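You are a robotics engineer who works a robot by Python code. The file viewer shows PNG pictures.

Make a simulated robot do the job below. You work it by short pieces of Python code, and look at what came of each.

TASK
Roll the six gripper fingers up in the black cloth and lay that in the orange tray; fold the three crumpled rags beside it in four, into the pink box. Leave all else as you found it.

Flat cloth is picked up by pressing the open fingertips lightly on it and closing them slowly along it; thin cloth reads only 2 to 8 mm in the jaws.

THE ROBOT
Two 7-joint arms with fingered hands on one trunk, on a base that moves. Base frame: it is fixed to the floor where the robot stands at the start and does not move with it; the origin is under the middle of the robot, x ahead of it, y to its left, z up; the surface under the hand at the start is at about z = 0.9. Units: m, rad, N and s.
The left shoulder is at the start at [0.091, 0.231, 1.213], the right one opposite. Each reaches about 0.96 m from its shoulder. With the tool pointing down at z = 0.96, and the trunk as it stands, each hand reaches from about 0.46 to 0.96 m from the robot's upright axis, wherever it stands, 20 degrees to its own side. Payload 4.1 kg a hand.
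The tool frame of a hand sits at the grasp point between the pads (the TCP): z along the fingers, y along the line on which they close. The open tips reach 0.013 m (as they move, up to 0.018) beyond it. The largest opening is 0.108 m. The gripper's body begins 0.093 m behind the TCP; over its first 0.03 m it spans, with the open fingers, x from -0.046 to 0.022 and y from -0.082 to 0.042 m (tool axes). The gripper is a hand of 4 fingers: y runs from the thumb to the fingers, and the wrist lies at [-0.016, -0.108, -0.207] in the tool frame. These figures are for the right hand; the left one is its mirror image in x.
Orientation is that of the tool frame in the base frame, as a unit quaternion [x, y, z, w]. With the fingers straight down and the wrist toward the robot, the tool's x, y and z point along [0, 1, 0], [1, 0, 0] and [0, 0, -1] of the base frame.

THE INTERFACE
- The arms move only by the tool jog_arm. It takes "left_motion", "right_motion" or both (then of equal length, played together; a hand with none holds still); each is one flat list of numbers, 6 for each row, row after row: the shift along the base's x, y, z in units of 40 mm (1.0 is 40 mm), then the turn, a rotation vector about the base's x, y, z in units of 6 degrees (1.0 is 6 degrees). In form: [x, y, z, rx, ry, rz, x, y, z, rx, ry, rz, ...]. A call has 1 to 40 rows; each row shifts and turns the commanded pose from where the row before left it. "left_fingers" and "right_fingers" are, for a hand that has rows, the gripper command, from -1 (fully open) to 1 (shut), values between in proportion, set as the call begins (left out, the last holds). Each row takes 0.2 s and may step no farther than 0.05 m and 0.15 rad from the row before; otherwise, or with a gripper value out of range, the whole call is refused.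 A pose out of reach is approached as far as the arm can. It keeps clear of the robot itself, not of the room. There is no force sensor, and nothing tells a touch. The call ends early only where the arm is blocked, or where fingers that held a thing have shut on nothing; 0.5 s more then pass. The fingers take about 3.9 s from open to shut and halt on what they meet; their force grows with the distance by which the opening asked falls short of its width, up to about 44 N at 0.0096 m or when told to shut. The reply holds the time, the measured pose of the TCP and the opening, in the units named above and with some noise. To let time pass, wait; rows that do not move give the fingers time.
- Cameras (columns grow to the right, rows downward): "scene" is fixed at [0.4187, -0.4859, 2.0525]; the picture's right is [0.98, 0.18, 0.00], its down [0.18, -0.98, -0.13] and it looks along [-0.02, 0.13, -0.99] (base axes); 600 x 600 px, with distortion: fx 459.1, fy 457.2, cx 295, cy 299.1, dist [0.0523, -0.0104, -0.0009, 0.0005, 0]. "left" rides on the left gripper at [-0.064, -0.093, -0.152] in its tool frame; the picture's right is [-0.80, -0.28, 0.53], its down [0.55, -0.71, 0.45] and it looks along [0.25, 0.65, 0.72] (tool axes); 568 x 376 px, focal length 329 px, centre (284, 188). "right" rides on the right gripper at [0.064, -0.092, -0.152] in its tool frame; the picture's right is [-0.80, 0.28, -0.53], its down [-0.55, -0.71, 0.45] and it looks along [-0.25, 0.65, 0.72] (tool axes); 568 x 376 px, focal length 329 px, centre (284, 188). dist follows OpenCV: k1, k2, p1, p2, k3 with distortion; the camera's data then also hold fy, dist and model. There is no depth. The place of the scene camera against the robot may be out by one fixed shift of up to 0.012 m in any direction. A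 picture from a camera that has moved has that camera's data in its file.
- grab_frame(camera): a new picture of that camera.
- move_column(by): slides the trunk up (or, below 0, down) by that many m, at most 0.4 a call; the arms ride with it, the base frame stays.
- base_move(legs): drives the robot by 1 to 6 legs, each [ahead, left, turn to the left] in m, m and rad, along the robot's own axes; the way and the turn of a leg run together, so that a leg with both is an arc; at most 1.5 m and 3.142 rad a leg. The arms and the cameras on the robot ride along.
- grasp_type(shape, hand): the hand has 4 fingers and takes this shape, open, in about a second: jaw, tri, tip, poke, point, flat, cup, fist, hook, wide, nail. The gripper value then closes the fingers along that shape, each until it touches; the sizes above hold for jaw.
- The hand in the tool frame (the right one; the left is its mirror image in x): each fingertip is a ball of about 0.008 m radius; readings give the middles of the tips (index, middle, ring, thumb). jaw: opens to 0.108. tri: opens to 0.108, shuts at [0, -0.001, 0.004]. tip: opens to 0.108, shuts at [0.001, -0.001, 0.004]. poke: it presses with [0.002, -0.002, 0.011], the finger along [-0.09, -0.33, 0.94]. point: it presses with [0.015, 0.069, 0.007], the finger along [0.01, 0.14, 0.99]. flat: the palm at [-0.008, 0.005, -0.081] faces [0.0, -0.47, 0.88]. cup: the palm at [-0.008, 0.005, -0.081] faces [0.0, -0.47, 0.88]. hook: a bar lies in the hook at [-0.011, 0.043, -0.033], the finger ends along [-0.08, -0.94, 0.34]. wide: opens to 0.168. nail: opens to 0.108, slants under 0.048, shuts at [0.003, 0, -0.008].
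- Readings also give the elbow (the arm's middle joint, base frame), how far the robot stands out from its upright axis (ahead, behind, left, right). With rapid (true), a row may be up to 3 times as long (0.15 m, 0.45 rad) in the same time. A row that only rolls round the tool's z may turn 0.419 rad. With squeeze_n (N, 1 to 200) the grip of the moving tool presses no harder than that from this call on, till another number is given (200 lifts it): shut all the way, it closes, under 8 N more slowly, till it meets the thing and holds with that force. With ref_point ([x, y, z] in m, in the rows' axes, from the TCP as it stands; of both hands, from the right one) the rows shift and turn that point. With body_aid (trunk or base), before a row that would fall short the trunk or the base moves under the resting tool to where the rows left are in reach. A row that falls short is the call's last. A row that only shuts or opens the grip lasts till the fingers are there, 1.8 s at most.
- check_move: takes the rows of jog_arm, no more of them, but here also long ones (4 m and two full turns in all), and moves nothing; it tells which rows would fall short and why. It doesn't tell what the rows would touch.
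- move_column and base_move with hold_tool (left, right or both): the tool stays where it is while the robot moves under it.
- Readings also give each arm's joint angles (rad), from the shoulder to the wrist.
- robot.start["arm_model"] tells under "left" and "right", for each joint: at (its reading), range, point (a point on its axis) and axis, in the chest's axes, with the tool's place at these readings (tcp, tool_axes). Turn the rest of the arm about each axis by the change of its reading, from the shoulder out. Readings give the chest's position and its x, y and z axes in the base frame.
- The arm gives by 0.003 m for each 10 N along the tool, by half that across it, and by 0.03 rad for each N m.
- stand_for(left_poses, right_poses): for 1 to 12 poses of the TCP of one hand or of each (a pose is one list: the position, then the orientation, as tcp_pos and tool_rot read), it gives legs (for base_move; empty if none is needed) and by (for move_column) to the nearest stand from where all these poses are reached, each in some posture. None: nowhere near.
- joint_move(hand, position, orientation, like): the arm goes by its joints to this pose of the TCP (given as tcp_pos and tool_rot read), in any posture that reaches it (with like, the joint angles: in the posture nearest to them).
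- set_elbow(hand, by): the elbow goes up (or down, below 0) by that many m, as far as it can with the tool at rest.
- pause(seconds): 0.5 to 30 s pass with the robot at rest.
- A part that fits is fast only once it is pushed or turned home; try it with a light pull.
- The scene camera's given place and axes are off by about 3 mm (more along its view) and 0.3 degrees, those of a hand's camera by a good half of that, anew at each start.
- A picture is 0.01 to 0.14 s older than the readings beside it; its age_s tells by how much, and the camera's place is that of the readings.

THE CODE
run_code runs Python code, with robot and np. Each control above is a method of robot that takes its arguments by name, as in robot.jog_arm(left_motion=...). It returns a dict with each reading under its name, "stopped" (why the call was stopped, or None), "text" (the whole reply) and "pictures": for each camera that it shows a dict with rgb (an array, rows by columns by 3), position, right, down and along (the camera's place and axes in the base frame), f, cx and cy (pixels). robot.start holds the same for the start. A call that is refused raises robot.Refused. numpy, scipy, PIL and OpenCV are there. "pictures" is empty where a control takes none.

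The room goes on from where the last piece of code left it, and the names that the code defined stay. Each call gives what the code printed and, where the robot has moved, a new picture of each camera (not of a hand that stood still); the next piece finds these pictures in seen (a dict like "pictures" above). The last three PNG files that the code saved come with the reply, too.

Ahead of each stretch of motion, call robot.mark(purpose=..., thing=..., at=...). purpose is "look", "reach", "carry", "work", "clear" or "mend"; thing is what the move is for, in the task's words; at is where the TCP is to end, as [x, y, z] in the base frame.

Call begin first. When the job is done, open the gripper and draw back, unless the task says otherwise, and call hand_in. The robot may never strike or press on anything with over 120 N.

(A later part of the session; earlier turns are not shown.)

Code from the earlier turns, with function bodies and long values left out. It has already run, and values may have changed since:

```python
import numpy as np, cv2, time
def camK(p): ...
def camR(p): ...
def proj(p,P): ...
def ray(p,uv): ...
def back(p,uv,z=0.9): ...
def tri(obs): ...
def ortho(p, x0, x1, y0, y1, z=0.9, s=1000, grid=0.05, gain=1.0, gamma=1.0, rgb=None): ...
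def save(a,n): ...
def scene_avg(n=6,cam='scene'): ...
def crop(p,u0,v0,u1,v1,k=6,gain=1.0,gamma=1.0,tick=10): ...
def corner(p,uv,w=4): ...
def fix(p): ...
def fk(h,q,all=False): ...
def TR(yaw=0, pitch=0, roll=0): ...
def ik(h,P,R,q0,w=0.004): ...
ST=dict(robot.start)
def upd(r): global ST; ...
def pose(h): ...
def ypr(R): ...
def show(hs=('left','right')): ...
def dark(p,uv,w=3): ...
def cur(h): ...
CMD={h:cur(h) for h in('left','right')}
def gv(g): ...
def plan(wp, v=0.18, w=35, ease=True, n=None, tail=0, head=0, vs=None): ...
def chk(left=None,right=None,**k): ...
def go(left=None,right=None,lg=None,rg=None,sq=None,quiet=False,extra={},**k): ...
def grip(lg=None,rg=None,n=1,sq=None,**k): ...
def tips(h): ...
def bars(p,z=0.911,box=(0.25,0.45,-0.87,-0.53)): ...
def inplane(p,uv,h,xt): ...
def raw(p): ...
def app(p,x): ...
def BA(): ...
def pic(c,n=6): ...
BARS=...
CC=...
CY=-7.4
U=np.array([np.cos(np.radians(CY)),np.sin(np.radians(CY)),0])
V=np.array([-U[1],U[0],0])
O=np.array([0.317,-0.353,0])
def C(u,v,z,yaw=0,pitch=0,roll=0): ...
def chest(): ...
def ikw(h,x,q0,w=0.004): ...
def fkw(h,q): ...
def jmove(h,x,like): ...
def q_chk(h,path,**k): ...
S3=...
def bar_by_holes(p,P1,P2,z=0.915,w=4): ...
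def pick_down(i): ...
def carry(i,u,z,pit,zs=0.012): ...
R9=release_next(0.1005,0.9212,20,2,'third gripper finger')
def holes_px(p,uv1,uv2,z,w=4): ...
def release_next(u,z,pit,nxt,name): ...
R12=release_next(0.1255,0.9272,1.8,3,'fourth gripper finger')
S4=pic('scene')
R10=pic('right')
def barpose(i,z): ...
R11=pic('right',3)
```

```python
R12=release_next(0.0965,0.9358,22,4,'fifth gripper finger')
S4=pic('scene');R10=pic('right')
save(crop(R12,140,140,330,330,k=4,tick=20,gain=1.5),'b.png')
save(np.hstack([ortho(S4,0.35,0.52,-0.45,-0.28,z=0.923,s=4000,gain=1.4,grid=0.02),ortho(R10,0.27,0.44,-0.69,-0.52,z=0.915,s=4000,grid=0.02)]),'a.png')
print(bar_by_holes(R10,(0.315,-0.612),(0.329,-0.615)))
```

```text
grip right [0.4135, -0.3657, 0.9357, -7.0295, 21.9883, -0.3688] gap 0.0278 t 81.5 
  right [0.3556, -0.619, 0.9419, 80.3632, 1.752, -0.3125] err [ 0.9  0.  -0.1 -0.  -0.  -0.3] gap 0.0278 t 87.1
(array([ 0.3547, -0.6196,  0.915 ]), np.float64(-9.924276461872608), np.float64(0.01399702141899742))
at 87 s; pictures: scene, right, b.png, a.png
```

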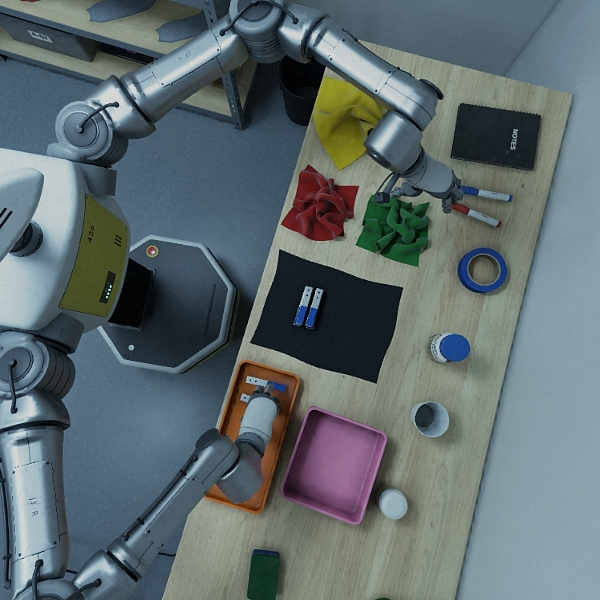

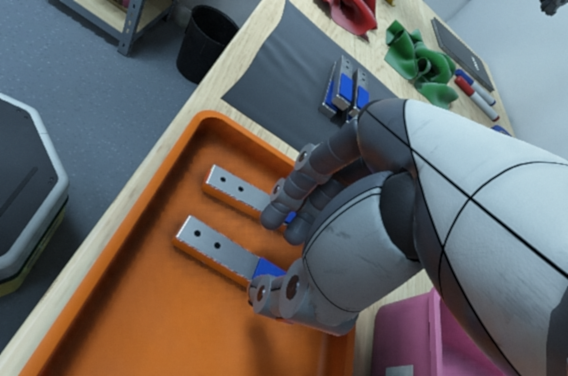

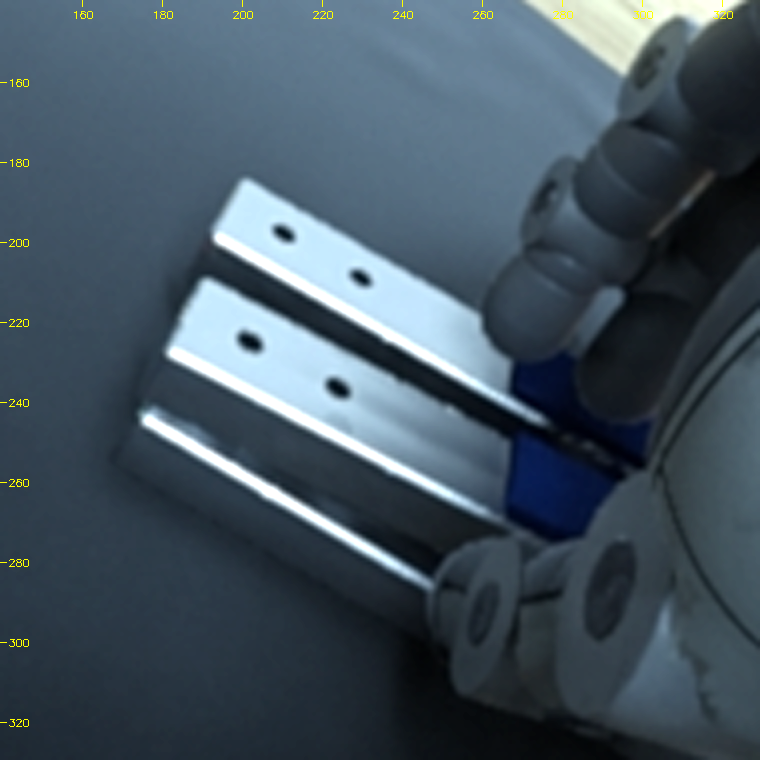

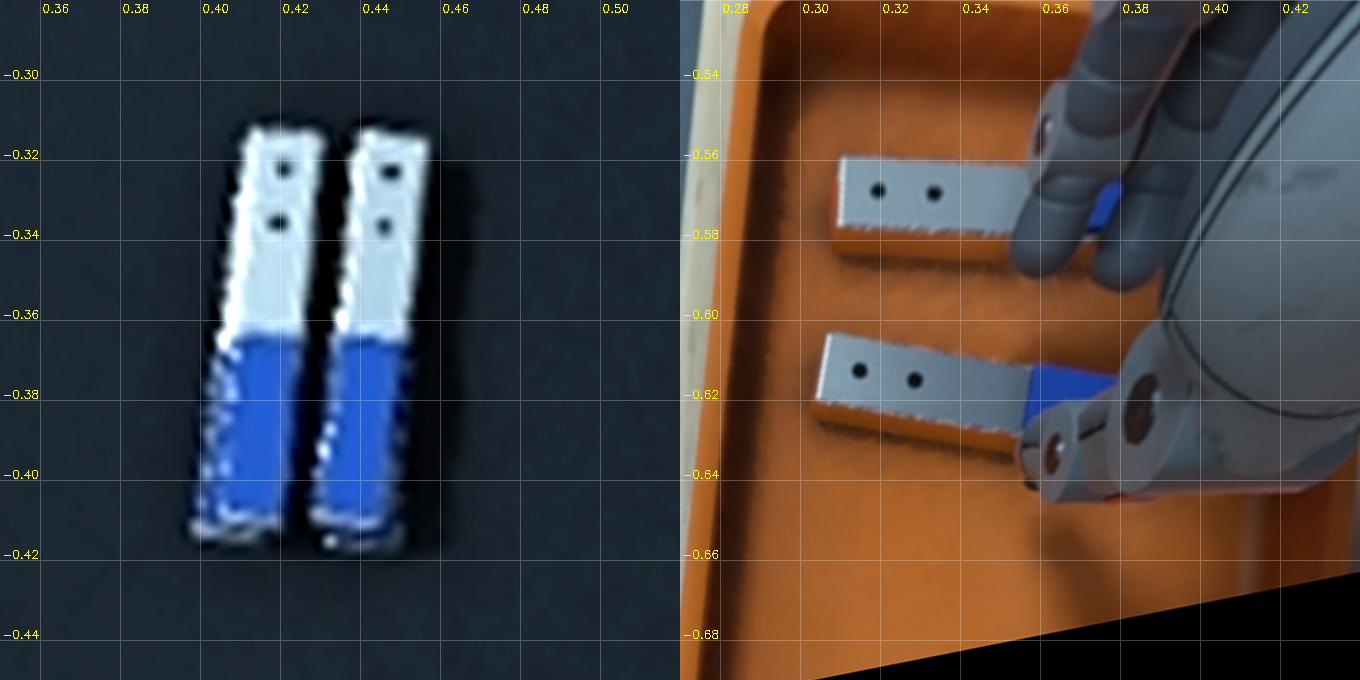

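```python
robot.mark(purpose='reach',thing='fifth gripper finger',at=barpose(4,0.9174)[:3])
pick_down(4)
robot.mark(purpose='carry',thing='fifth gripper finger onto the black cloth',at=C(.127,0,0.942)[:3].tolist())
carry(4,0.127,0.9422,-8,0.0)
assert ST['right_finger_gap']>0.008
R12=release_next(0.127,0.9422,-8,5,'sixth gripper finger')
S4=pic('scene');R10=pic('right')
save(crop(R12,140,140,330,330,k=4,tick=20,gain=1.5),'b.png')
save(np.hstack([ortho(S4,0.35,0.52,-0.45,-0.28,z=0.93,s=4000,gain=1.4,grid=0.02),ortho(R10,0.27,0.44,-0.65,-0.48,z=0.915,s=4000,grid=0.02)]),'a.png')
print(bar_by_holes(R10,(0.3195,-0.5675),(0.3335,-0.568)))
```

```text
right [0.3561, -0.6185, 0.9182, 80.3632, 1.752, -0.3125] err [ 1.4  0.5  0.8 -0.  -0.  -0.3] gap 0.0281 t 88.1
  grip right [0.356, -0.6191, 0.9178, 80.3632, 1.752, -0.3125] gap 0.0135 t 89.6 
  right [0.4444, -0.3693, 0.942, -7.3389, -7.9409, -0.3473] err [ 1.5  0.1 -0.2  0.1  0.1 -0.3] gap 0.013 t 95.9
  grip right [0.4443, -0.3692, 0.9422, -7.3389, -7.9409, -0.3473] gap 0.0273 t 97.6 
  right [0.3614, -0.5702, 0.9417, 87.2533, 1.8377, -0.1851] err [ 1.4 -1.  -0.3 -0.   0.  -0.2] gap 0.0273 t 103.2
(array([ 0.3598, -0.5682,  0.915 ]), np.float64(-2.7992483714586336), np.float64(0.014071061007312745))
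at 103 s; pictures: scene, right, b.png, a.png
```

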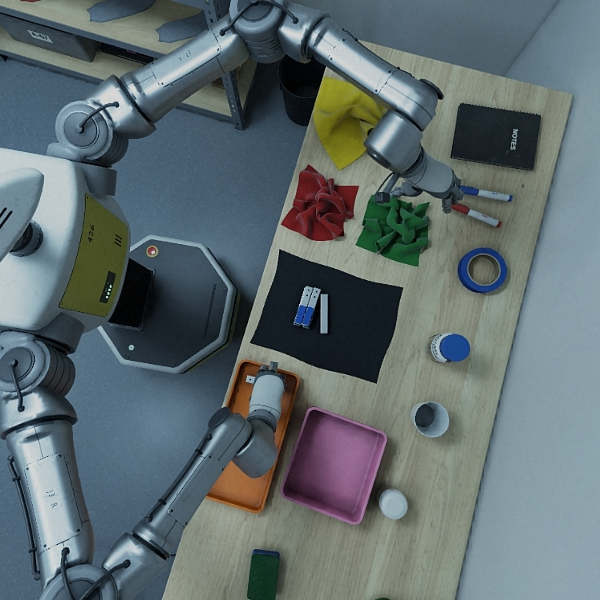

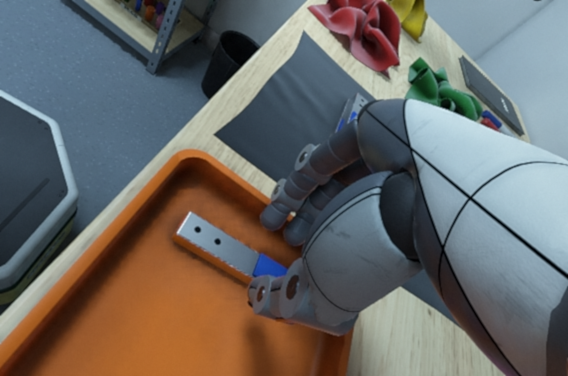

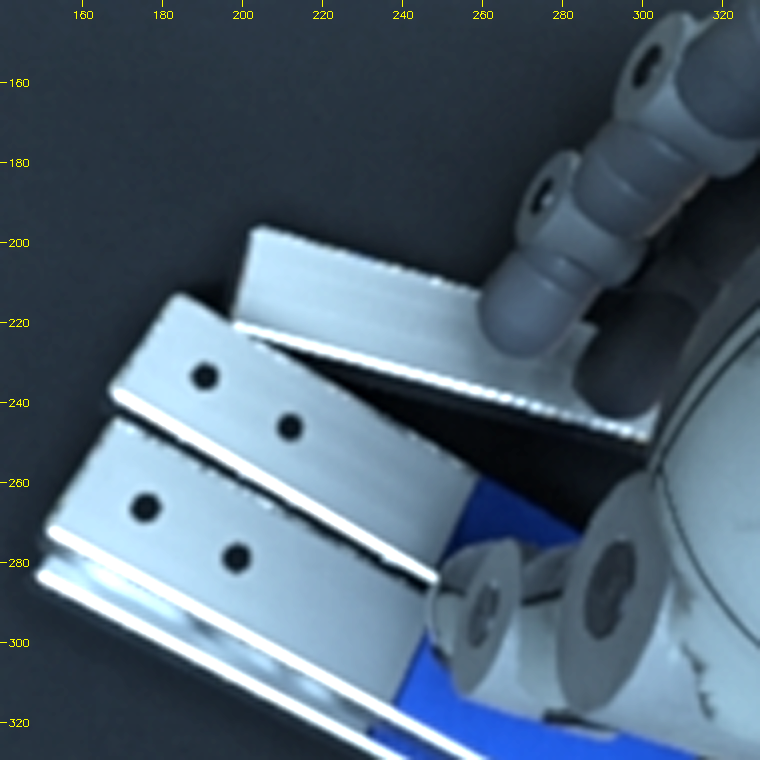

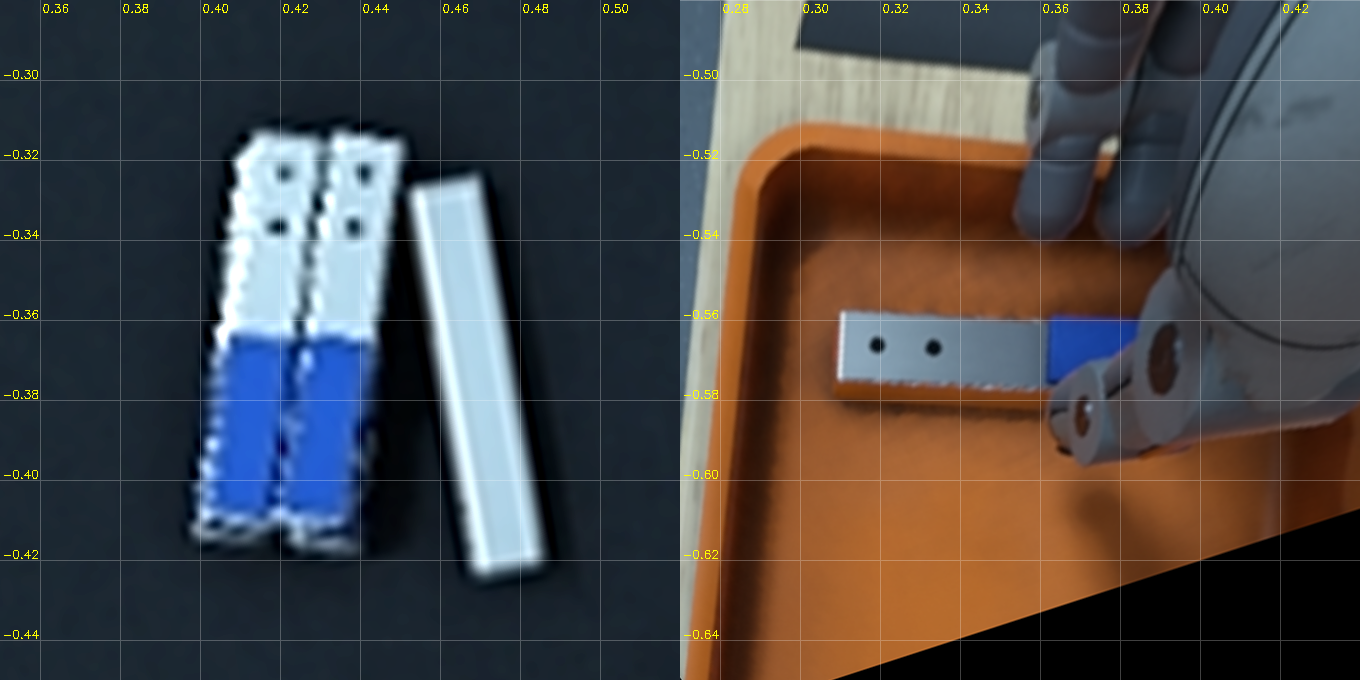

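```python
for uv,xt in [((276,190),0.017),((303,157),0.019)]: print(inplane(R10,uv,'right',xt))
print(holes_px(R12,(190,233),(212,246),0.924),holes_px(R12,(176,266),(198,279),0.924))
save(np.hstack([ortho(p,0.27,0.68,-0.56,-0.2,z=0.902,s=1700,gain=2.2,gamma=0.7) for p in(S3,S4)]),'a.png')
save(np.hstack([ortho(p,0.28,0.45,-0.6,-0.49,z=0.928,s=4000,grid=0.01,gain=g) for p,g in((S3,1.4),(R10,1))]),'b.png')
```

```text
[ 0.017   0.0328 -0.0068]
[ 0.019   0.0393 -0.0353]
(array([0.1183, 0.0056]), np.float64(0.16721932546088603), np.float64(0.014051101901413779)) (array([0.0991, 0.0033]), np.float64(0.3931441929264654), np.float64(0.014120182575800631))
at 103 s; pictures: a.png, b.png
```

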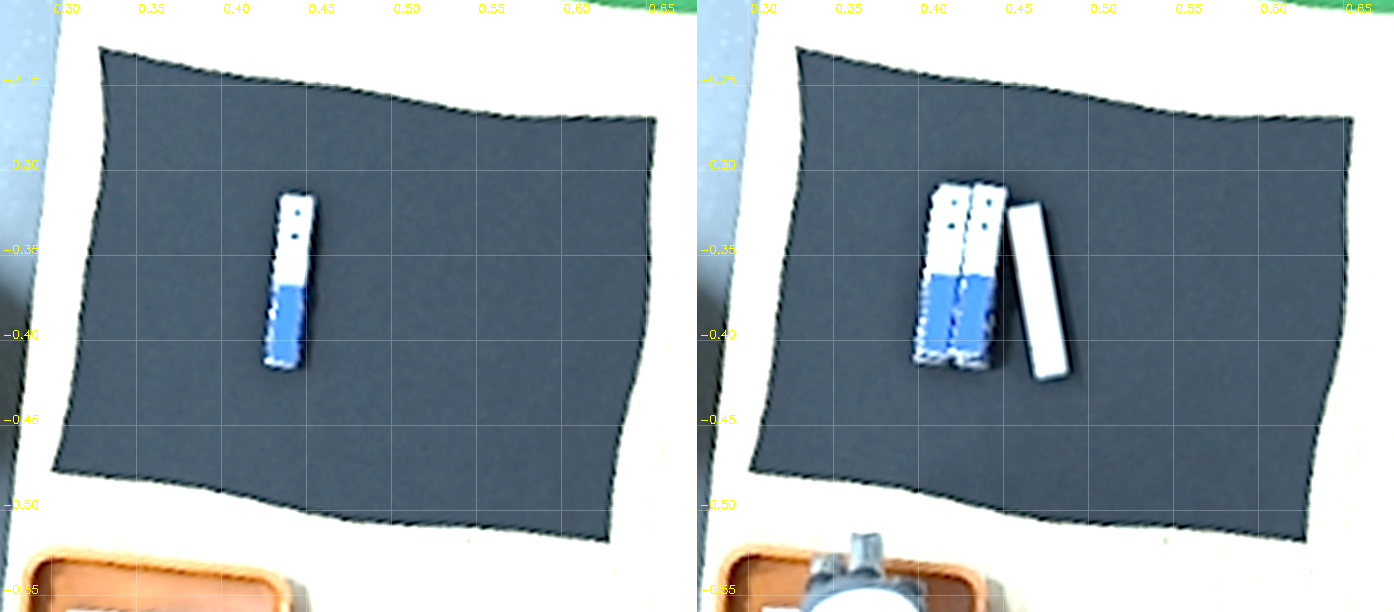

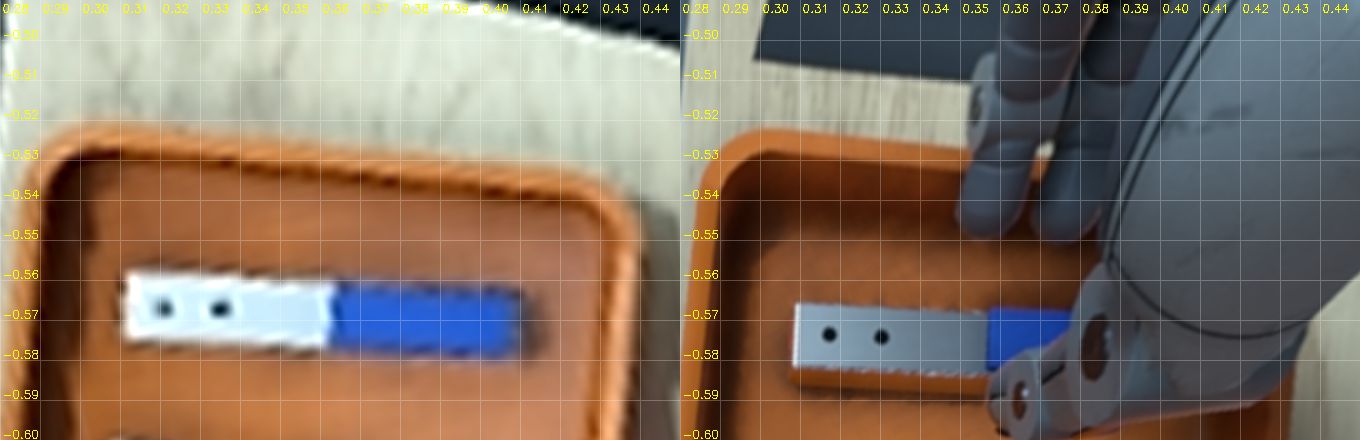

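```python
robot.mark(purpose='reach',thing='sixth gripper finger',at=[0.358,-0.58,0.9174])
go(right=[[0.3585,-0.572,0.934,87.3,1.8,0],[0.3583,-0.576,0.926,87.3,1.8,0],[0.358,-0.5795,0.9174,87.3,1.8,0]],vs=[.04,.03,.025])
grip(rg=0,sq=12)
print(ST['right_fingertips'])
R13=pic('right',3); save(crop(R13,140,140,330,330,k=4,tick=20),'b.png')
```

```text
right [0.3598, -0.5803, 0.9182, 87.2533, 1.8377, -0.1851] err [ 1.8 -0.8  0.8 -0.   0.  -0.2] gap 0.0275 t 104.7
  grip right [0.36, -0.5806, 0.918, 87.2532, 1.7232, -0.1879] gap 0.0119 t 106.2 
[[0.0095, 0.0122, 0.0055], [-0.0089, 0.0131, 0.0043], [-0.0271, -0.0078, -0.0641], [-0.0004, -0.0171, 0.004]]
at 106 s; pictures: scene, right, b.png
```

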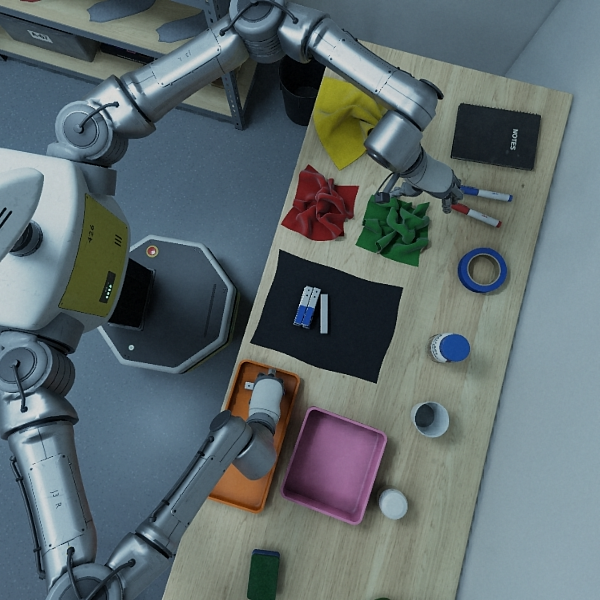

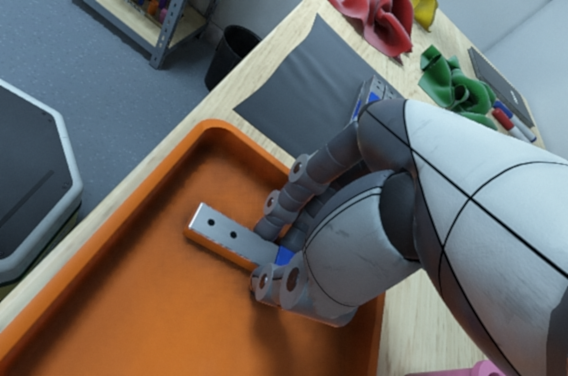

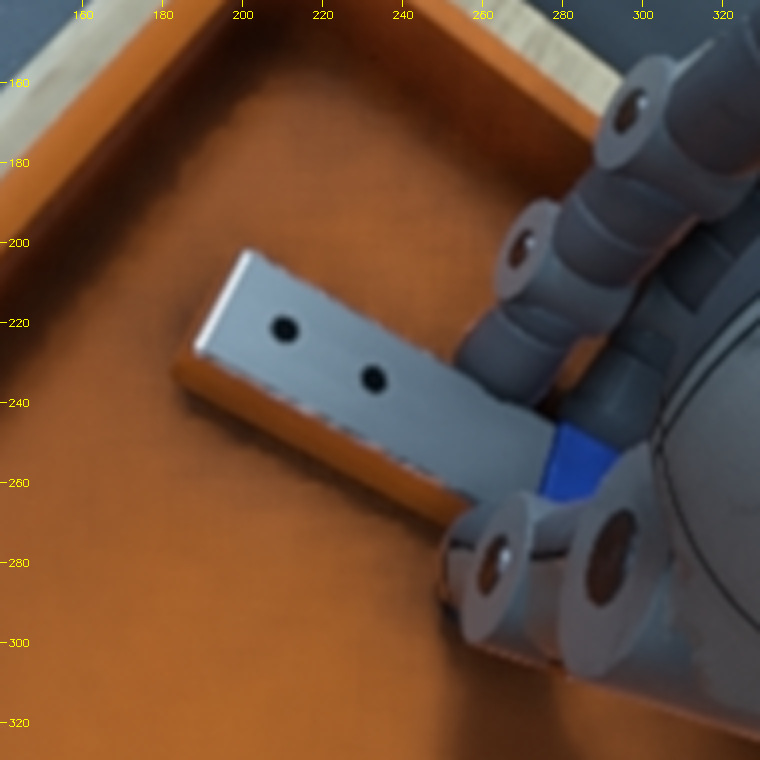

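```python
CMD['right'][:2]=cur('right')[:2]
BARS[5]=(0.361,-0.581,-2.7)
robot.mark(purpose='carry',thing='sixth gripper finger onto the black cloth',at=C(.1095,0,0.944)[:3].tolist())
pa=[barpose(5,0.95),[0.375,-0.52,1.0,55,-6,0],C(.108,-0.02,0.995,5,1.8),C(.1095,0.002,0.975,0,1.8),C(.1095,0.002,0.951,0,1.8)]
k=dict(w=26,vs=[.06,.14,.14,.06,.04]); print(q_chk('right',pa,**k))
go(right=pa,**k)
R14=pic('right',3); save(crop(R14,140,140,330,330,k=4,tick=20,gain=1.5),'b.png')
```

```text
(27, 'every row is in reach')
  right [0.4258, -0.3644, 0.9504, -7.2121, 1.9718, -0.363] err [-0.   0.7 -0.6  0.2  0.2 -0.4] gap 0.0119 t 112.9
at 113 s; pictures: scene, right, b.png
```

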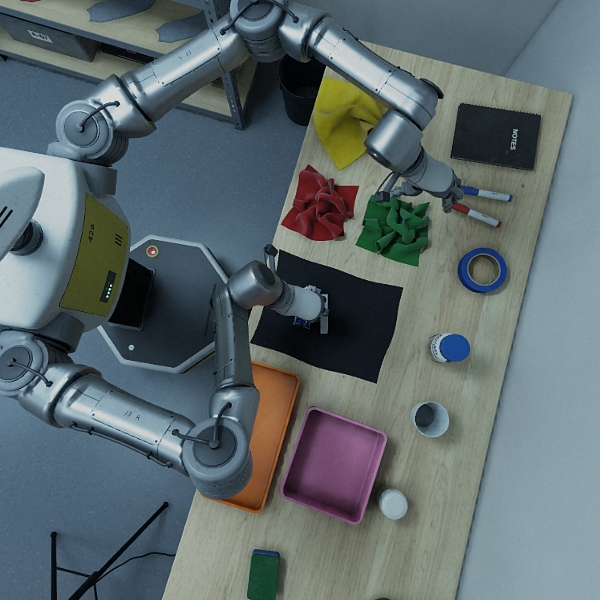

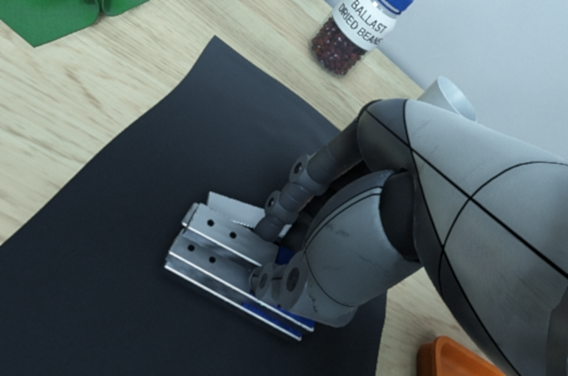

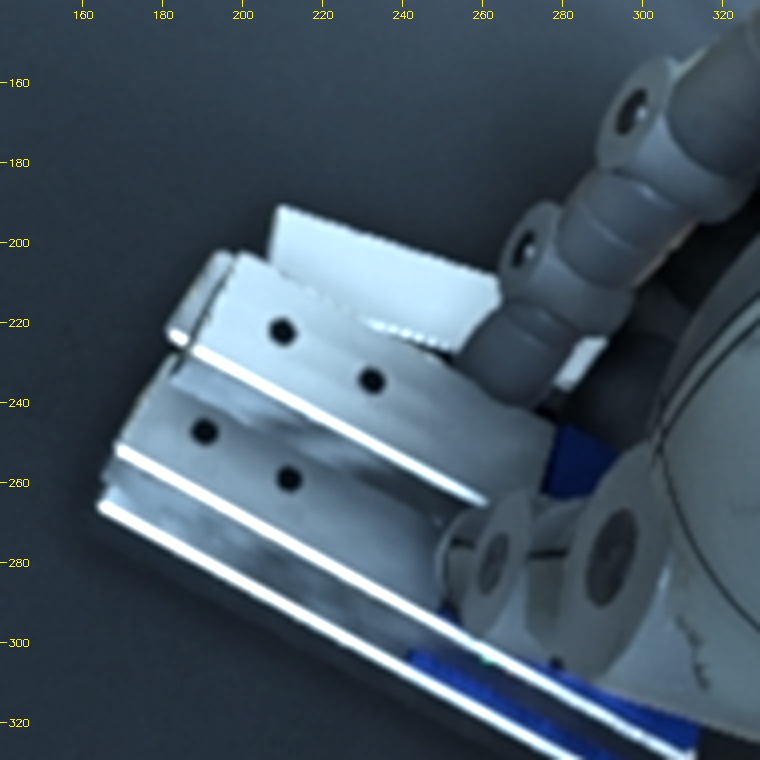

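```python
for a,b,s in [((176,266),(190,247),(0.421,-0.323)),((198,279),(211,259),(0.4195,-0.3365))]:
    print(tri([(R12,dark(R12,a,4)),(R14,dark(R14,b,4))]),tri([(R12,dark(R12,a,4)),(R14,dark(R14,b,4)),(S4,dark(S4,proj(S4,np.r_[s,0.93])[0],2))]))
def overlay(p,polys,col=(255,0,0)):
    q=dict(p);a=p['rgb'].copy()
    return q
def cropo(p,u0,v0,u1,v1,polys,k=4,**kw):
    a=crop(p,u0,v0,u1,v1,k=k,**kw)
    for pl in polys:
        uv=(proj(p,pl)-[u0-.5,v0-.5])*k
        cv2.polylines(a,[uv.astype(np.int32)],True,(255,0,0),1)
    return a
def barpoly(u,v,z,yaw=0):
    a=np.radians(yaw);d=V*np.cos(a)-U*np.sin(a);e=U*np.cos(a)+V*np.sin(a);c=O+u*U+v*V+[0,0,z]
    return np.array([c+d*s*0.05+e*t*0.009 for s,t in((1,1),(1,-1),(-1,-1),(-1,1))])
save(cropo(R14,140,140,330,350,[barpoly(0.0991,0.0033,0.924,0.4),barpoly(0.0952,0.0006,0.9125)],tick=20,gain=1.5),'b.png')
```

```text
(array([ 0.4207, -0.3223,  0.9234]), [0.034240876317665744, 0.05850937026047461]) (array([ 0.4209, -0.3223,  0.9232]), [0.19021085139431082, 0.0931490613151963, 0.054912729635810495])
(array([ 0.4188, -0.3361,  0.9243]), [0.07120771849080135, 0.0893305803651946]) (array([ 0.4195, -0.3363,  0.9231]), [0.7655512417925077, 0.2242244148725471, 0.19671982077390282])
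at 113 s; pictures: b.png
```

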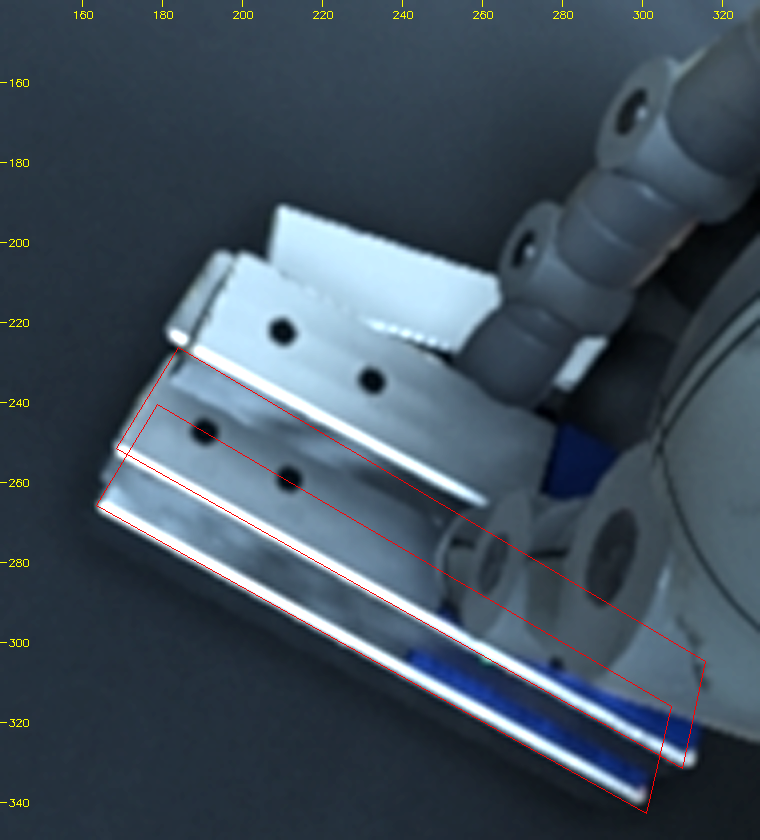

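```python
go(right=[C(.111,0.002,0.9437,0,1.8)],v=0.025)
robot.mark(purpose='clear',thing='sixth gripper finger',at=C(.115,0,0.95)[:3].tolist())
grip(rg=0.028)
robot.mark(purpose='mend',thing='gripper finger that tipped off the pile',at=C(.118,-0.008,0.917)[:3].tolist())
go(right=[C(.112,0.001,0.953,0,1.8),C(.119,-0.008,0.952,0,1.5)],rg=0.108,n=13)
print(ST['right_fingertips'])
R15=pic('right',3); save(cropo(R15,120,120,380,376,[barpoly(0.1535,-0.001,0.913,16.4)],tick=20,gain=1.5),'b.png')
```

```text
right [0.4265, -0.3646, 0.9435, -7.2121, 1.9718, -0.363] err [-0.8  0.7 -0.2  0.2  0.2 -0.4] gap 0.0119 t 113.8
  grip right [0.4265, -0.3647, 0.9438, -7.2121, 1.9718, -0.363] gap 0.0284 t 115.4 
  right [0.4329, -0.3753, 0.9518, -7.2111, 1.4967, -0.5554] err [-1.1  1.  -0.2  0.2 -0.  -0.6] gap 0.105 t 118.4
[[0.0088, 0.0585, 0.0046], [-0.0094, 0.0608, 0.0041], [-0.0276, -0.0078, -0.0595], [-0.0078, -0.0608, 0.0025]]
at 118 s; pictures: scene, right, b.png
```

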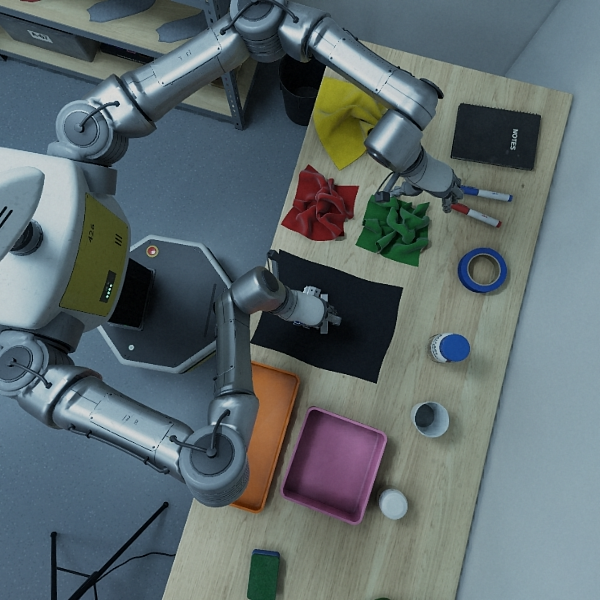

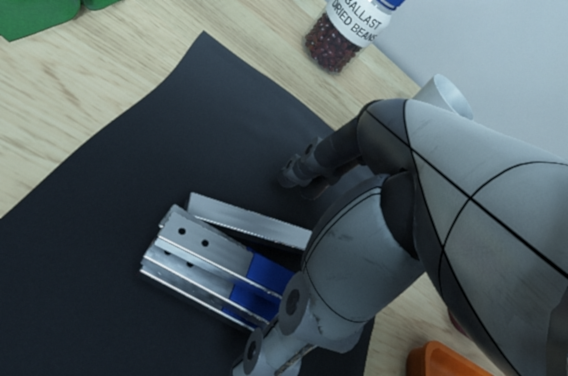

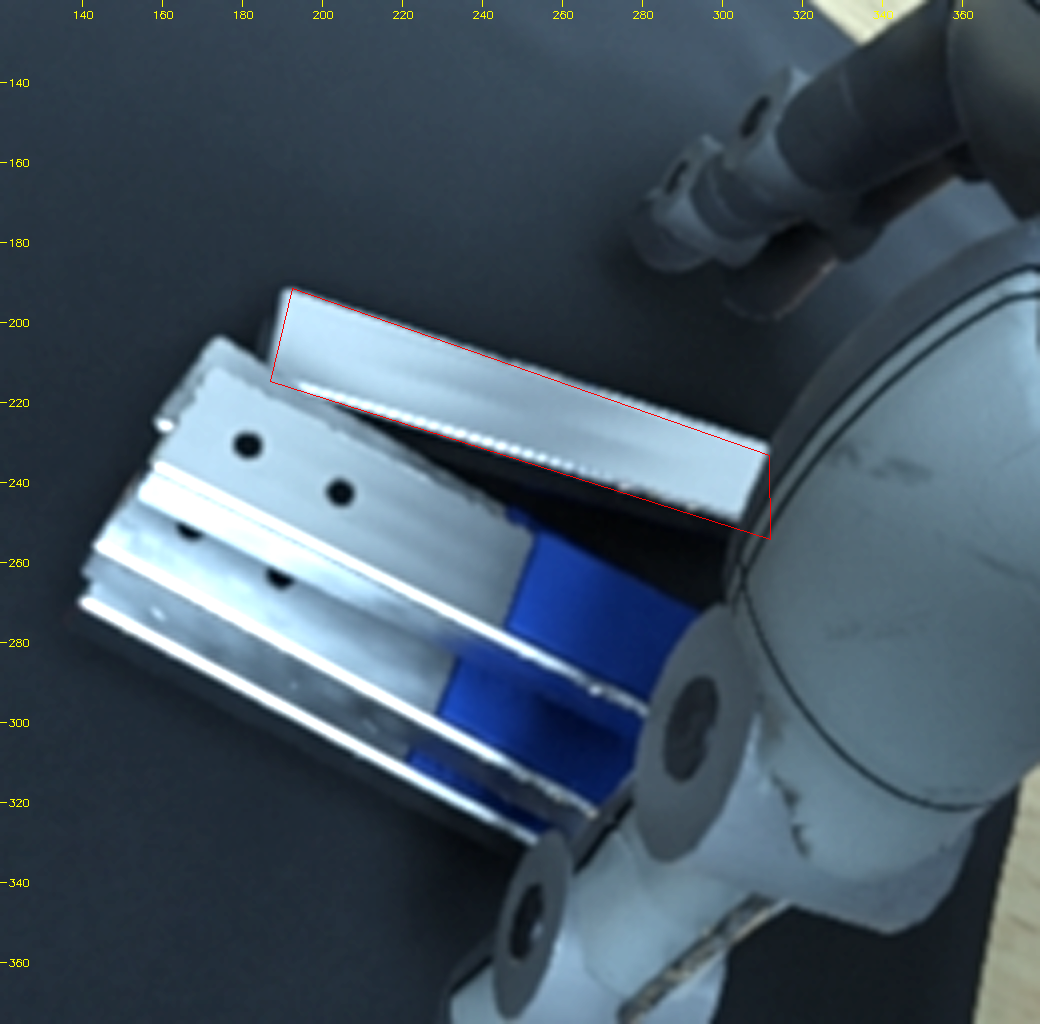

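```python
CMD['right']=cur('right')
go(right=[C(.1225,-0.008,0.935,0,1.5),C(.1225,-0.008,0.9175,0,1.5)],vs=[.08,.04])
go(right=[C(.117,-0.008,0.9175,0,1.5)],rg=0.059,sq=4,n=6,tail=3)
print(ST['right_fingertips'])
R15=pic('right',3); save(cropo(R15,120,120,380,376,[],tick=20,gain=1.5),'b.png')
```

```text
right [0.4385, -0.3771, 0.9173, -7.7041, 1.7031, 0.0335] err [ 1.1 -0.4 -0.2 -0.3  0.2  0. ] gap 0.105 t 119.7
  right [0.4325, -0.3761, 0.9171, -7.7065, 1.6922, 0.1952] err [ 0.5 -0.1 -0.4 -0.3  0.2  0.2] gap 0.0597 t 122.9
[[0.0087, 0.0362, 0.0041], [-0.0092, 0.0383, 0.004], [-0.0276, -0.0078, -0.0595], [-0.0034, -0.0378, 0.0028]]
at 123 s; pictures: scene, right, b.png
```

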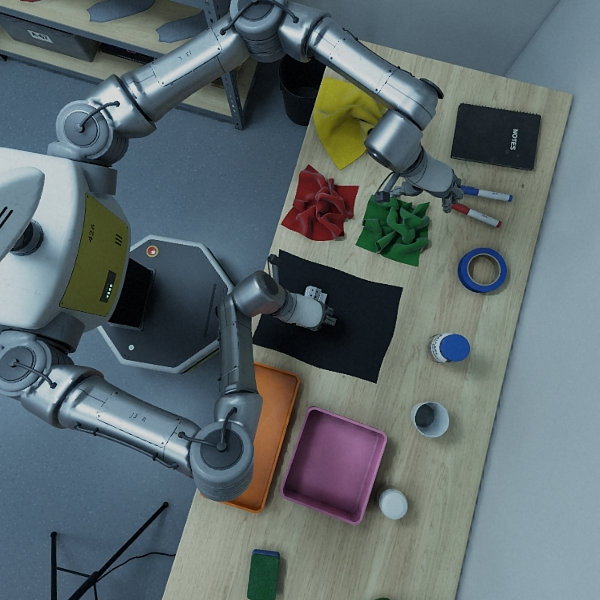

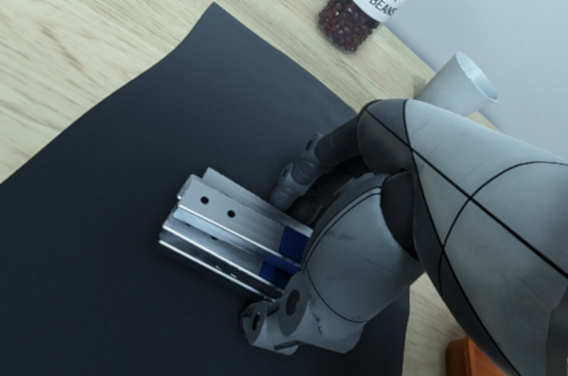

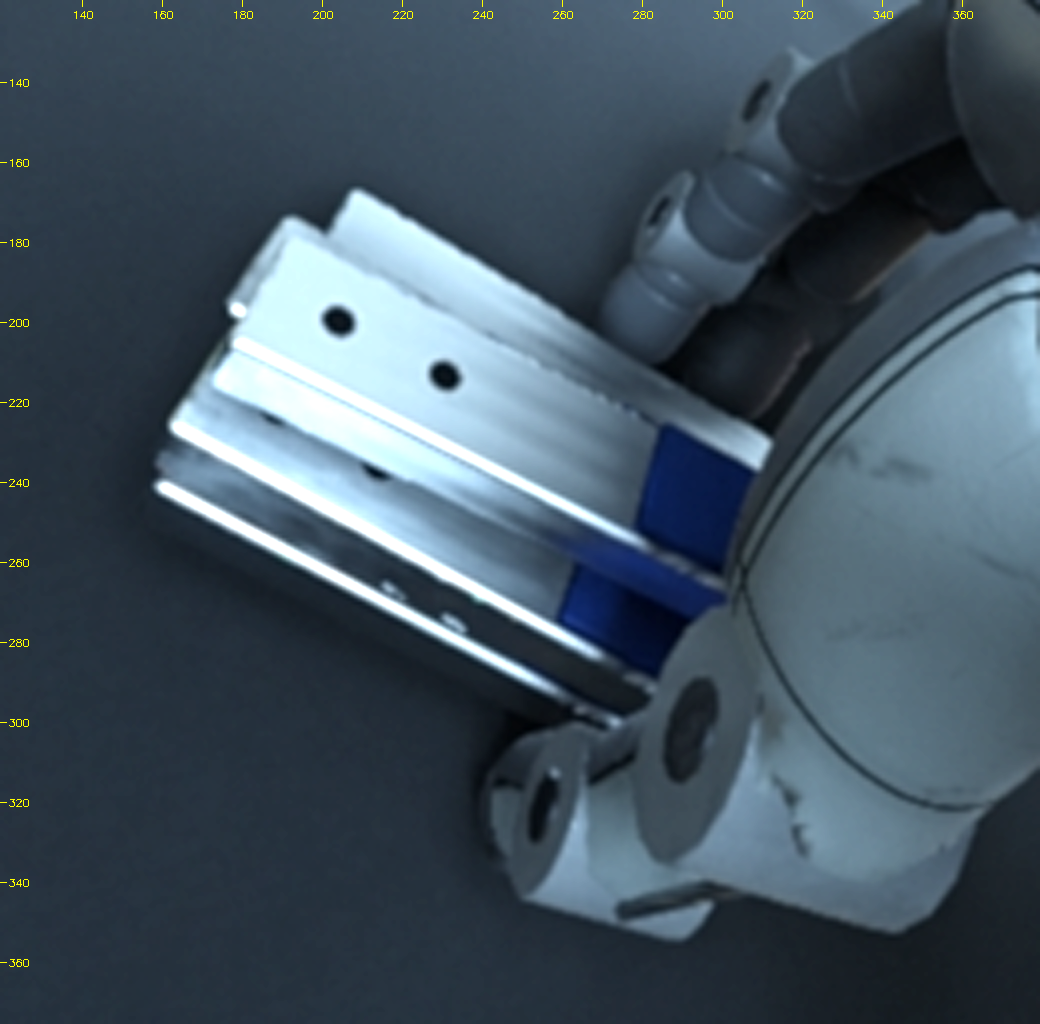

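```python
qL=np.array(ST['left_joint angles'])
QB=[1.0,1.0,-1.2,2.1,1.6,-1.0,0.0]
for h,s in(('left',1),('right',-1)):
    for x in [C(.013,.097*s,.915,-90*s),C(.08,.085*s,.97,-90*s,0,0),C(.13,.085*s,.925,-90*s,0,-30*s),C(.13,.085*s,.925,-90*s,0,30*s),C(.32,.097*s,.915,-90*s),C(.16,.09*s,1.07,-90*s),C(.02,.09*s,.93,-90*s,0,30*s)]:
        q,e,pts=ikw(h,x,QB); print(h,x.round(3),q.round(2),round(e,4),pts[3].round(2),TR(*x[3:])[:,2].round(2))
xl=C(.013,.10,.99,-90); ql,e,_=ikw('left',xl,QB)
for s in np.linspace(0,1,11):
    x,pts=fkw('left',qL+(ql-qL)*s); print(x.round(3))
```

```text
left [  0.342  -0.258   0.915 -97.4     0.      0.   ] [ 0.99  1.06 -1.01  2.25  1.64 -1.03 -0.44] 0.0 [0.2  0.15 1.12] [ 0.  0. -1.]
left [  0.407  -0.279   0.97  -97.4     0.      0.   ] [ 1.17  0.98 -1.01  2.04  1.8  -1.11 -0.51] 0.0 [0.24 0.11 1.16] [ 0.  0. -1.]
left [  0.457  -0.285   0.925 -97.4     0.    -30.   ] [ 1.24  0.64 -1.05  1.28  2.15 -1.54 -0.69] 0.0 [ 0.3  -0.    1.13] [-0.5   0.06 -0.87]
left [  0.457  -0.285   0.925 -97.4     0.     30.   ] [ 0.89  0.95 -0.98  2.18  1.09 -0.89 -0.52] 0.0 [0.2  0.12 1.07] [ 0.5  -0.06 -0.87]
left [  0.647  -0.298   0.915 -97.4     0.      0.   ] [ 1.42  0.24 -0.69  0.39  1.6  -1.5  -1.39] 0.0027 [ 0.33 -0.16  1.16] [ 0.  0. -1.]
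left [  0.487  -0.284   1.07  -97.4     0.      0.   ] [ 1.38  0.88 -0.96  1.69  1.99 -1.3  -0.63] 0.0 [0.28 0.06 1.21] [ 0.  0. -1.]
left [  0.348  -0.266   0.93  -97.4     0.     30.   ] [ 0.35  0.37 -0.3   2.49  0.92 -1.73 -0.8 ] 0.0011 [ 0.09 -0.01  0.86] [ 0.5  -0.06 -0.87]
right [ 0.317 -0.451  0.915 82.6    0.     0.   ] [ 0.86  1.01 -0.97  2.42  1.25 -1.06  0.06] 0.0001 [ 0.2  -0.88  1.08] [ 0.  0. -1.]
right [ 0.385 -0.448  0.97  82.6    0.     0.   ] [ 1.11  1.03 -1.02  2.23  1.51 -1.01 -0.05] 0.0 [ 0.24 -0.87  1.16] [ 0.  0. -1.]
right [ 0.435 -0.454  0.925 82.6    0.    30.   ] [ 1.07  0.78 -0.91  1.59  2.02 -1.34 -0.37] 0.0 [ 0.27 -0.8   1.1 ] [-0.5   0.06 -0.87]
right [  0.435  -0.454   0.925  82.6     0.    -30.   ] [ 1.09  1.06 -1.38  2.3   0.59 -0.8   0.2 ] 0.0 [ 0.23 -0.87  1.14] [ 0.5  -0.06 -0.87]
right [ 0.622 -0.49   0.915 82.6    0.     0.   ] [ 1.2   0.64 -0.91  1.16  1.72 -1.23 -0.82] 0.0 [ 0.31 -0.74  1.12] [ 0.  0. -1.]
right [ 0.464 -0.463  1.07  82.6    0.     0.   ] [ 1.33  1.02 -0.97  1.93  1.83 -1.14 -0.26] 0.0 [ 0.26 -0.84  1.22] [ 0.  0. -1.]
right [  0.325  -0.445   0.93   82.6     0.    -30.   ] [ 1.74  1.02 -2.3   2.49 -0.16 -0.75  1.18] 0.0002 [ 0.26 -0.81  1.31] [ 0.5  -0.06 -0.87]
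[ 0.619 -0.108  1.096  0.812  0.152 -0.111]
[  0.582  -0.232   1.133  -0.159  -4.398 -31.095]
[  0.544  -0.314   1.209  -1.975 -15.221 -62.085]
[  0.528  -0.343   1.297  -9.595 -30.198 -94.471]
[   0.544   -0.331    1.361  -28.519  -44.012 -134.034]
[  0.581  -0.298   1.375 -60.139 -47.961 175.698]
[  0.616  -0.268   1.331 -86.996 -38.129 129.542]
[  0.62   -0.254   1.242 -99.471 -22.122  94.294]
[   0.575   -0.256    1.135 -102.076   -7.681   63.035]
[  0.477  -0.261   1.042 -99.526   0.31   31.487]
[  0.343  -0.256   0.99  -97.402   0.001  -0.005]
at 123 s; pictures: none, as the robot has not moved
```

```python
QA=[1.5,0.9,-1.5,2.0,-2.0,1.2,-2.0]
for x in [C(.013,.097,.915,-90),C(.013,.097,.915,-70),C(.013,.097,.915,-45),C(.08,.085,.97,-70),C(.13,.085,.925,-70),C(.13,.085,.925,-50),C(.13,.085,.925,-50,-10,-15),C(.31,.097,.915,-20),C(.31,.097,.915,0)]:
    q,e,pts=ikw('left',x,QA); print(x.round(3),q.round(2),round(e,4),pts[3].round(2))
CMD['left']=cur('left')
for yw in(-90,-70,-55):
    pa=[[0.50,-0.19,1.06,-30,0,0],C(.013,.1,.97,yw),C(.013,.1,.915,yw),C(.03,.09,.955,yw),C(.085,.088,.975,yw+10),C(.13,.085,.93,yw+15)]
    print(yw,q_chk('left',pa,w=30))
    pa=[C(.117,-0.008,.97),C(.04,-.09,.98,-yw*.7),C(.013,-.1,.95,-yw),C(.013,-.1,.915,-yw),C(.03,-.09,.955,-yw),C(.085,-.088,.975,-yw-10),C(.13,-.085,.93,-yw-15)]
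    print(yw,q_chk('right',pa,w=30))
```

```text
[  0.342  -0.258   0.915 -97.4     0.      0.   ] [ 2.16  0.68 -2.52  1.93 -2.6  -0.45 -2.12] 0.0001 [ 0.26 -0.07  1.43]
[  0.342  -0.258   0.915 -77.4     0.      0.   ] [ 2.14  0.78 -2.47  2.03 -2.41 -0.19 -2.07] 0.0001 [ 0.26 -0.03  1.43]
[  0.342  -0.258   0.915 -52.4     0.      0.   ] [ 1.63  1.14 -1.81  2.13 -1.97  0.52 -2.5 ] 0.0 [0.23 0.11 1.29]
[  0.407  -0.279   0.97  -77.4     0.      0.   ] [ 2.27  0.66 -2.53  1.84 -2.53 -0.39 -1.8 ] 0.0001 [ 0.24 -0.09  1.46]
[  0.457  -0.285   0.925 -77.4     0.      0.   ] [ 2.13  0.58 -2.51  1.64 -2.55 -0.44 -1.8 ] 0.0001 [ 0.28 -0.1   1.41]
[  0.457  -0.285   0.925 -57.4     0.      0.   ] [ 1.61  0.98 -1.79  1.77 -1.57  0.47 -2.98] 0.0203 [0.27 0.07 1.28]
[  0.457  -0.285   0.925 -57.4   -10.    -15.   ] [ 1.24  0.89 -1.2   1.64 -1.57  1.03 -2.98] 0.0551 [0.27 0.08 1.16]
[  0.637  -0.297   0.915 -27.4     0.      0.   ] [ 1.45  0.69 -1.49  1.09 -1.62  0.73 -2.87] 0.0001 [ 0.31 -0.01  1.2 ]
[ 0.637 -0.297  0.915 -7.4    0.     0.   ] [ 1.57  0.65 -1.64  1.15 -1.83  0.81 -2.26] 0.0 [ 0.32 -0.04  1.23]
-90 (24, 'left hand would fall short: row 8, 9, 10, 11, 12, 13, 14, 15, 16, 17 (row 8: joint 7 at its end (1 is at the shoulder); short by 0.008 m and 0.052 rad; another posture of')
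-90 (24, 'every row is in reach')
-70 (21, 'left hand would fall short: row 9, 10, 11, 12, 13, 14 (row 9: joint 7 at its end (1 is at the shoulder); short by 0.029 m and 0.14 rad; another posture of the arm reaches')
-70 (20, 'every row is in reach')
-55 (18, 'left hand would fall short: row 9, 10 (row 9: joint 7 at its end (1 is at the shoulder); short by 0.006 m and 0.017 rad; another posture of the arm reaches the last pose;')
-55 (18, 'every row is in reach')
at 123 s; pictures: scene
```

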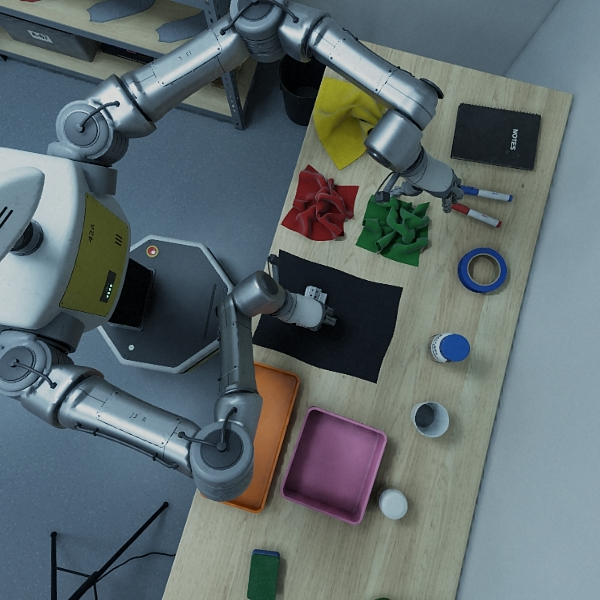

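```python
robot.mark(purpose='clear',thing='pile of gripper fingers',at=C(.117,-.008,0.965)[:3].tolist())
go(right=[C(.117,-0.008,0.92,0,1.5),C(.115,-0.01,0.965,0,1.5)],rg=0.074,sq=15,vs=[.006,.08])
def uvz(P): return np.array([(P[:3]-O)@U,(P[:3]-O)@V,P[2]])
print([uvz(c) for c in CC])
robot.mark(purpose='reach',thing='near corners of the black cloth',at=C(.015,-.104,0.913)[:3].tolist())
pl=[[0.47,-0.20,1.05,-30,0,0],C(.015,.106,.965,-44,1.8)]
pr=[C(.05,-.08,.98,30,1.8),C(.017,-.104,.965,45,1.8)]
chk(left=pl,right=pr,v=0.13)
go(left=pl,right=pr,lg=0.026,rg=0.026,v=0.13)
show()
L2=pic('left',3);R16=pic('right',3);S5=pic('scene')
print(ST['left_fingertips'],ST['right_fingertips'])
save(np.hstack([ortho(L2,0.27,0.47,-0.37,-0.17,z=0.902,s=3000,grid=0.02,gain=1.5),ortho(R16,0.25,0.45,-0.54,-0.34,z=0.902,s=3000,grid=0.02,gain=1.5)]),'a.png')
```

```text
right [0.4302, -0.3777, 0.965, -7.7065, 1.6922, 0.1952] err [ 0.4  0.   0.  -0.3  0.2  0.2] gap 0.0748 t 125.0
[array([-0.0058,  0.1272,  0.901 ]), array([0.3261, 0.1275, 0.901 ]), array([ 0.3298, -0.1257,  0.901 ]), array([-0.0018, -0.1251,  0.901 ])]
15 rows: every row is in reach
left fingertips at the last pose, as now bent (base frame): [[0.375, -0.304, 0.964], [0.391, -0.293, 0.964], [0.405, -0.282, 0.968], [0.312, -0.199, 0.962]]
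right fingertips at the last pose, as now bent (base frame): [[0.351, -0.424, 0.962], [0.362, -0.438, 0.962], [0.329, -0.486, 1.024], [0.288, -0.49, 0.96]]
  left [0.3444, -0.2513, 0.9662, -51.0989, 2.0273, -0.1084] err [-1.1 -1.5  1.2  0.3  0.2 -0.1] gap 0.0259 t 129.2
  right [0.3207, -0.4589, 0.965, 37.3819, 1.8971, 0.0428] err [ 0.2 -0.6  0.  -0.2  0.1  0. ] gap 0.0259 t 129.2
left [0.3444, -0.2513, 0.9662] [-51.1   2.   -0.1] gap 0.0259 q [1.223, 1.236, -1.194, 2.173, -1.824, 0.834, -2.749] elb [0.185, 0.163, 1.216]
right [0.3207, -0.4589, 0.965] [37.4  1.9  0. ] gap 0.0259 q [2.093, 0.981, -2.52, 2.522, 0.047, -0.677, 2.143] elb [0.236, -0.778, 1.412]
t 129.2 stopped None base [-0.1388, -0.3758, 0.009] chest [-0.1338, -0.3752, 1.1877]
[[-0.0091, 0.0212, 0.0044], [0.0097, 0.0199, 0.0035], [0.0268, 0.0209, 0.0004], [0.0013, -0.02, 0.0027]] [[0.0087, 0.0208, 0.0038], [-0.0093, 0.0211, 0.0044], [-0.0276, -0.0078, -0.0595], [-0.0005, -0.0217, 0.0029]]
at 129 s; pictures: scene, right, left, a.png
```

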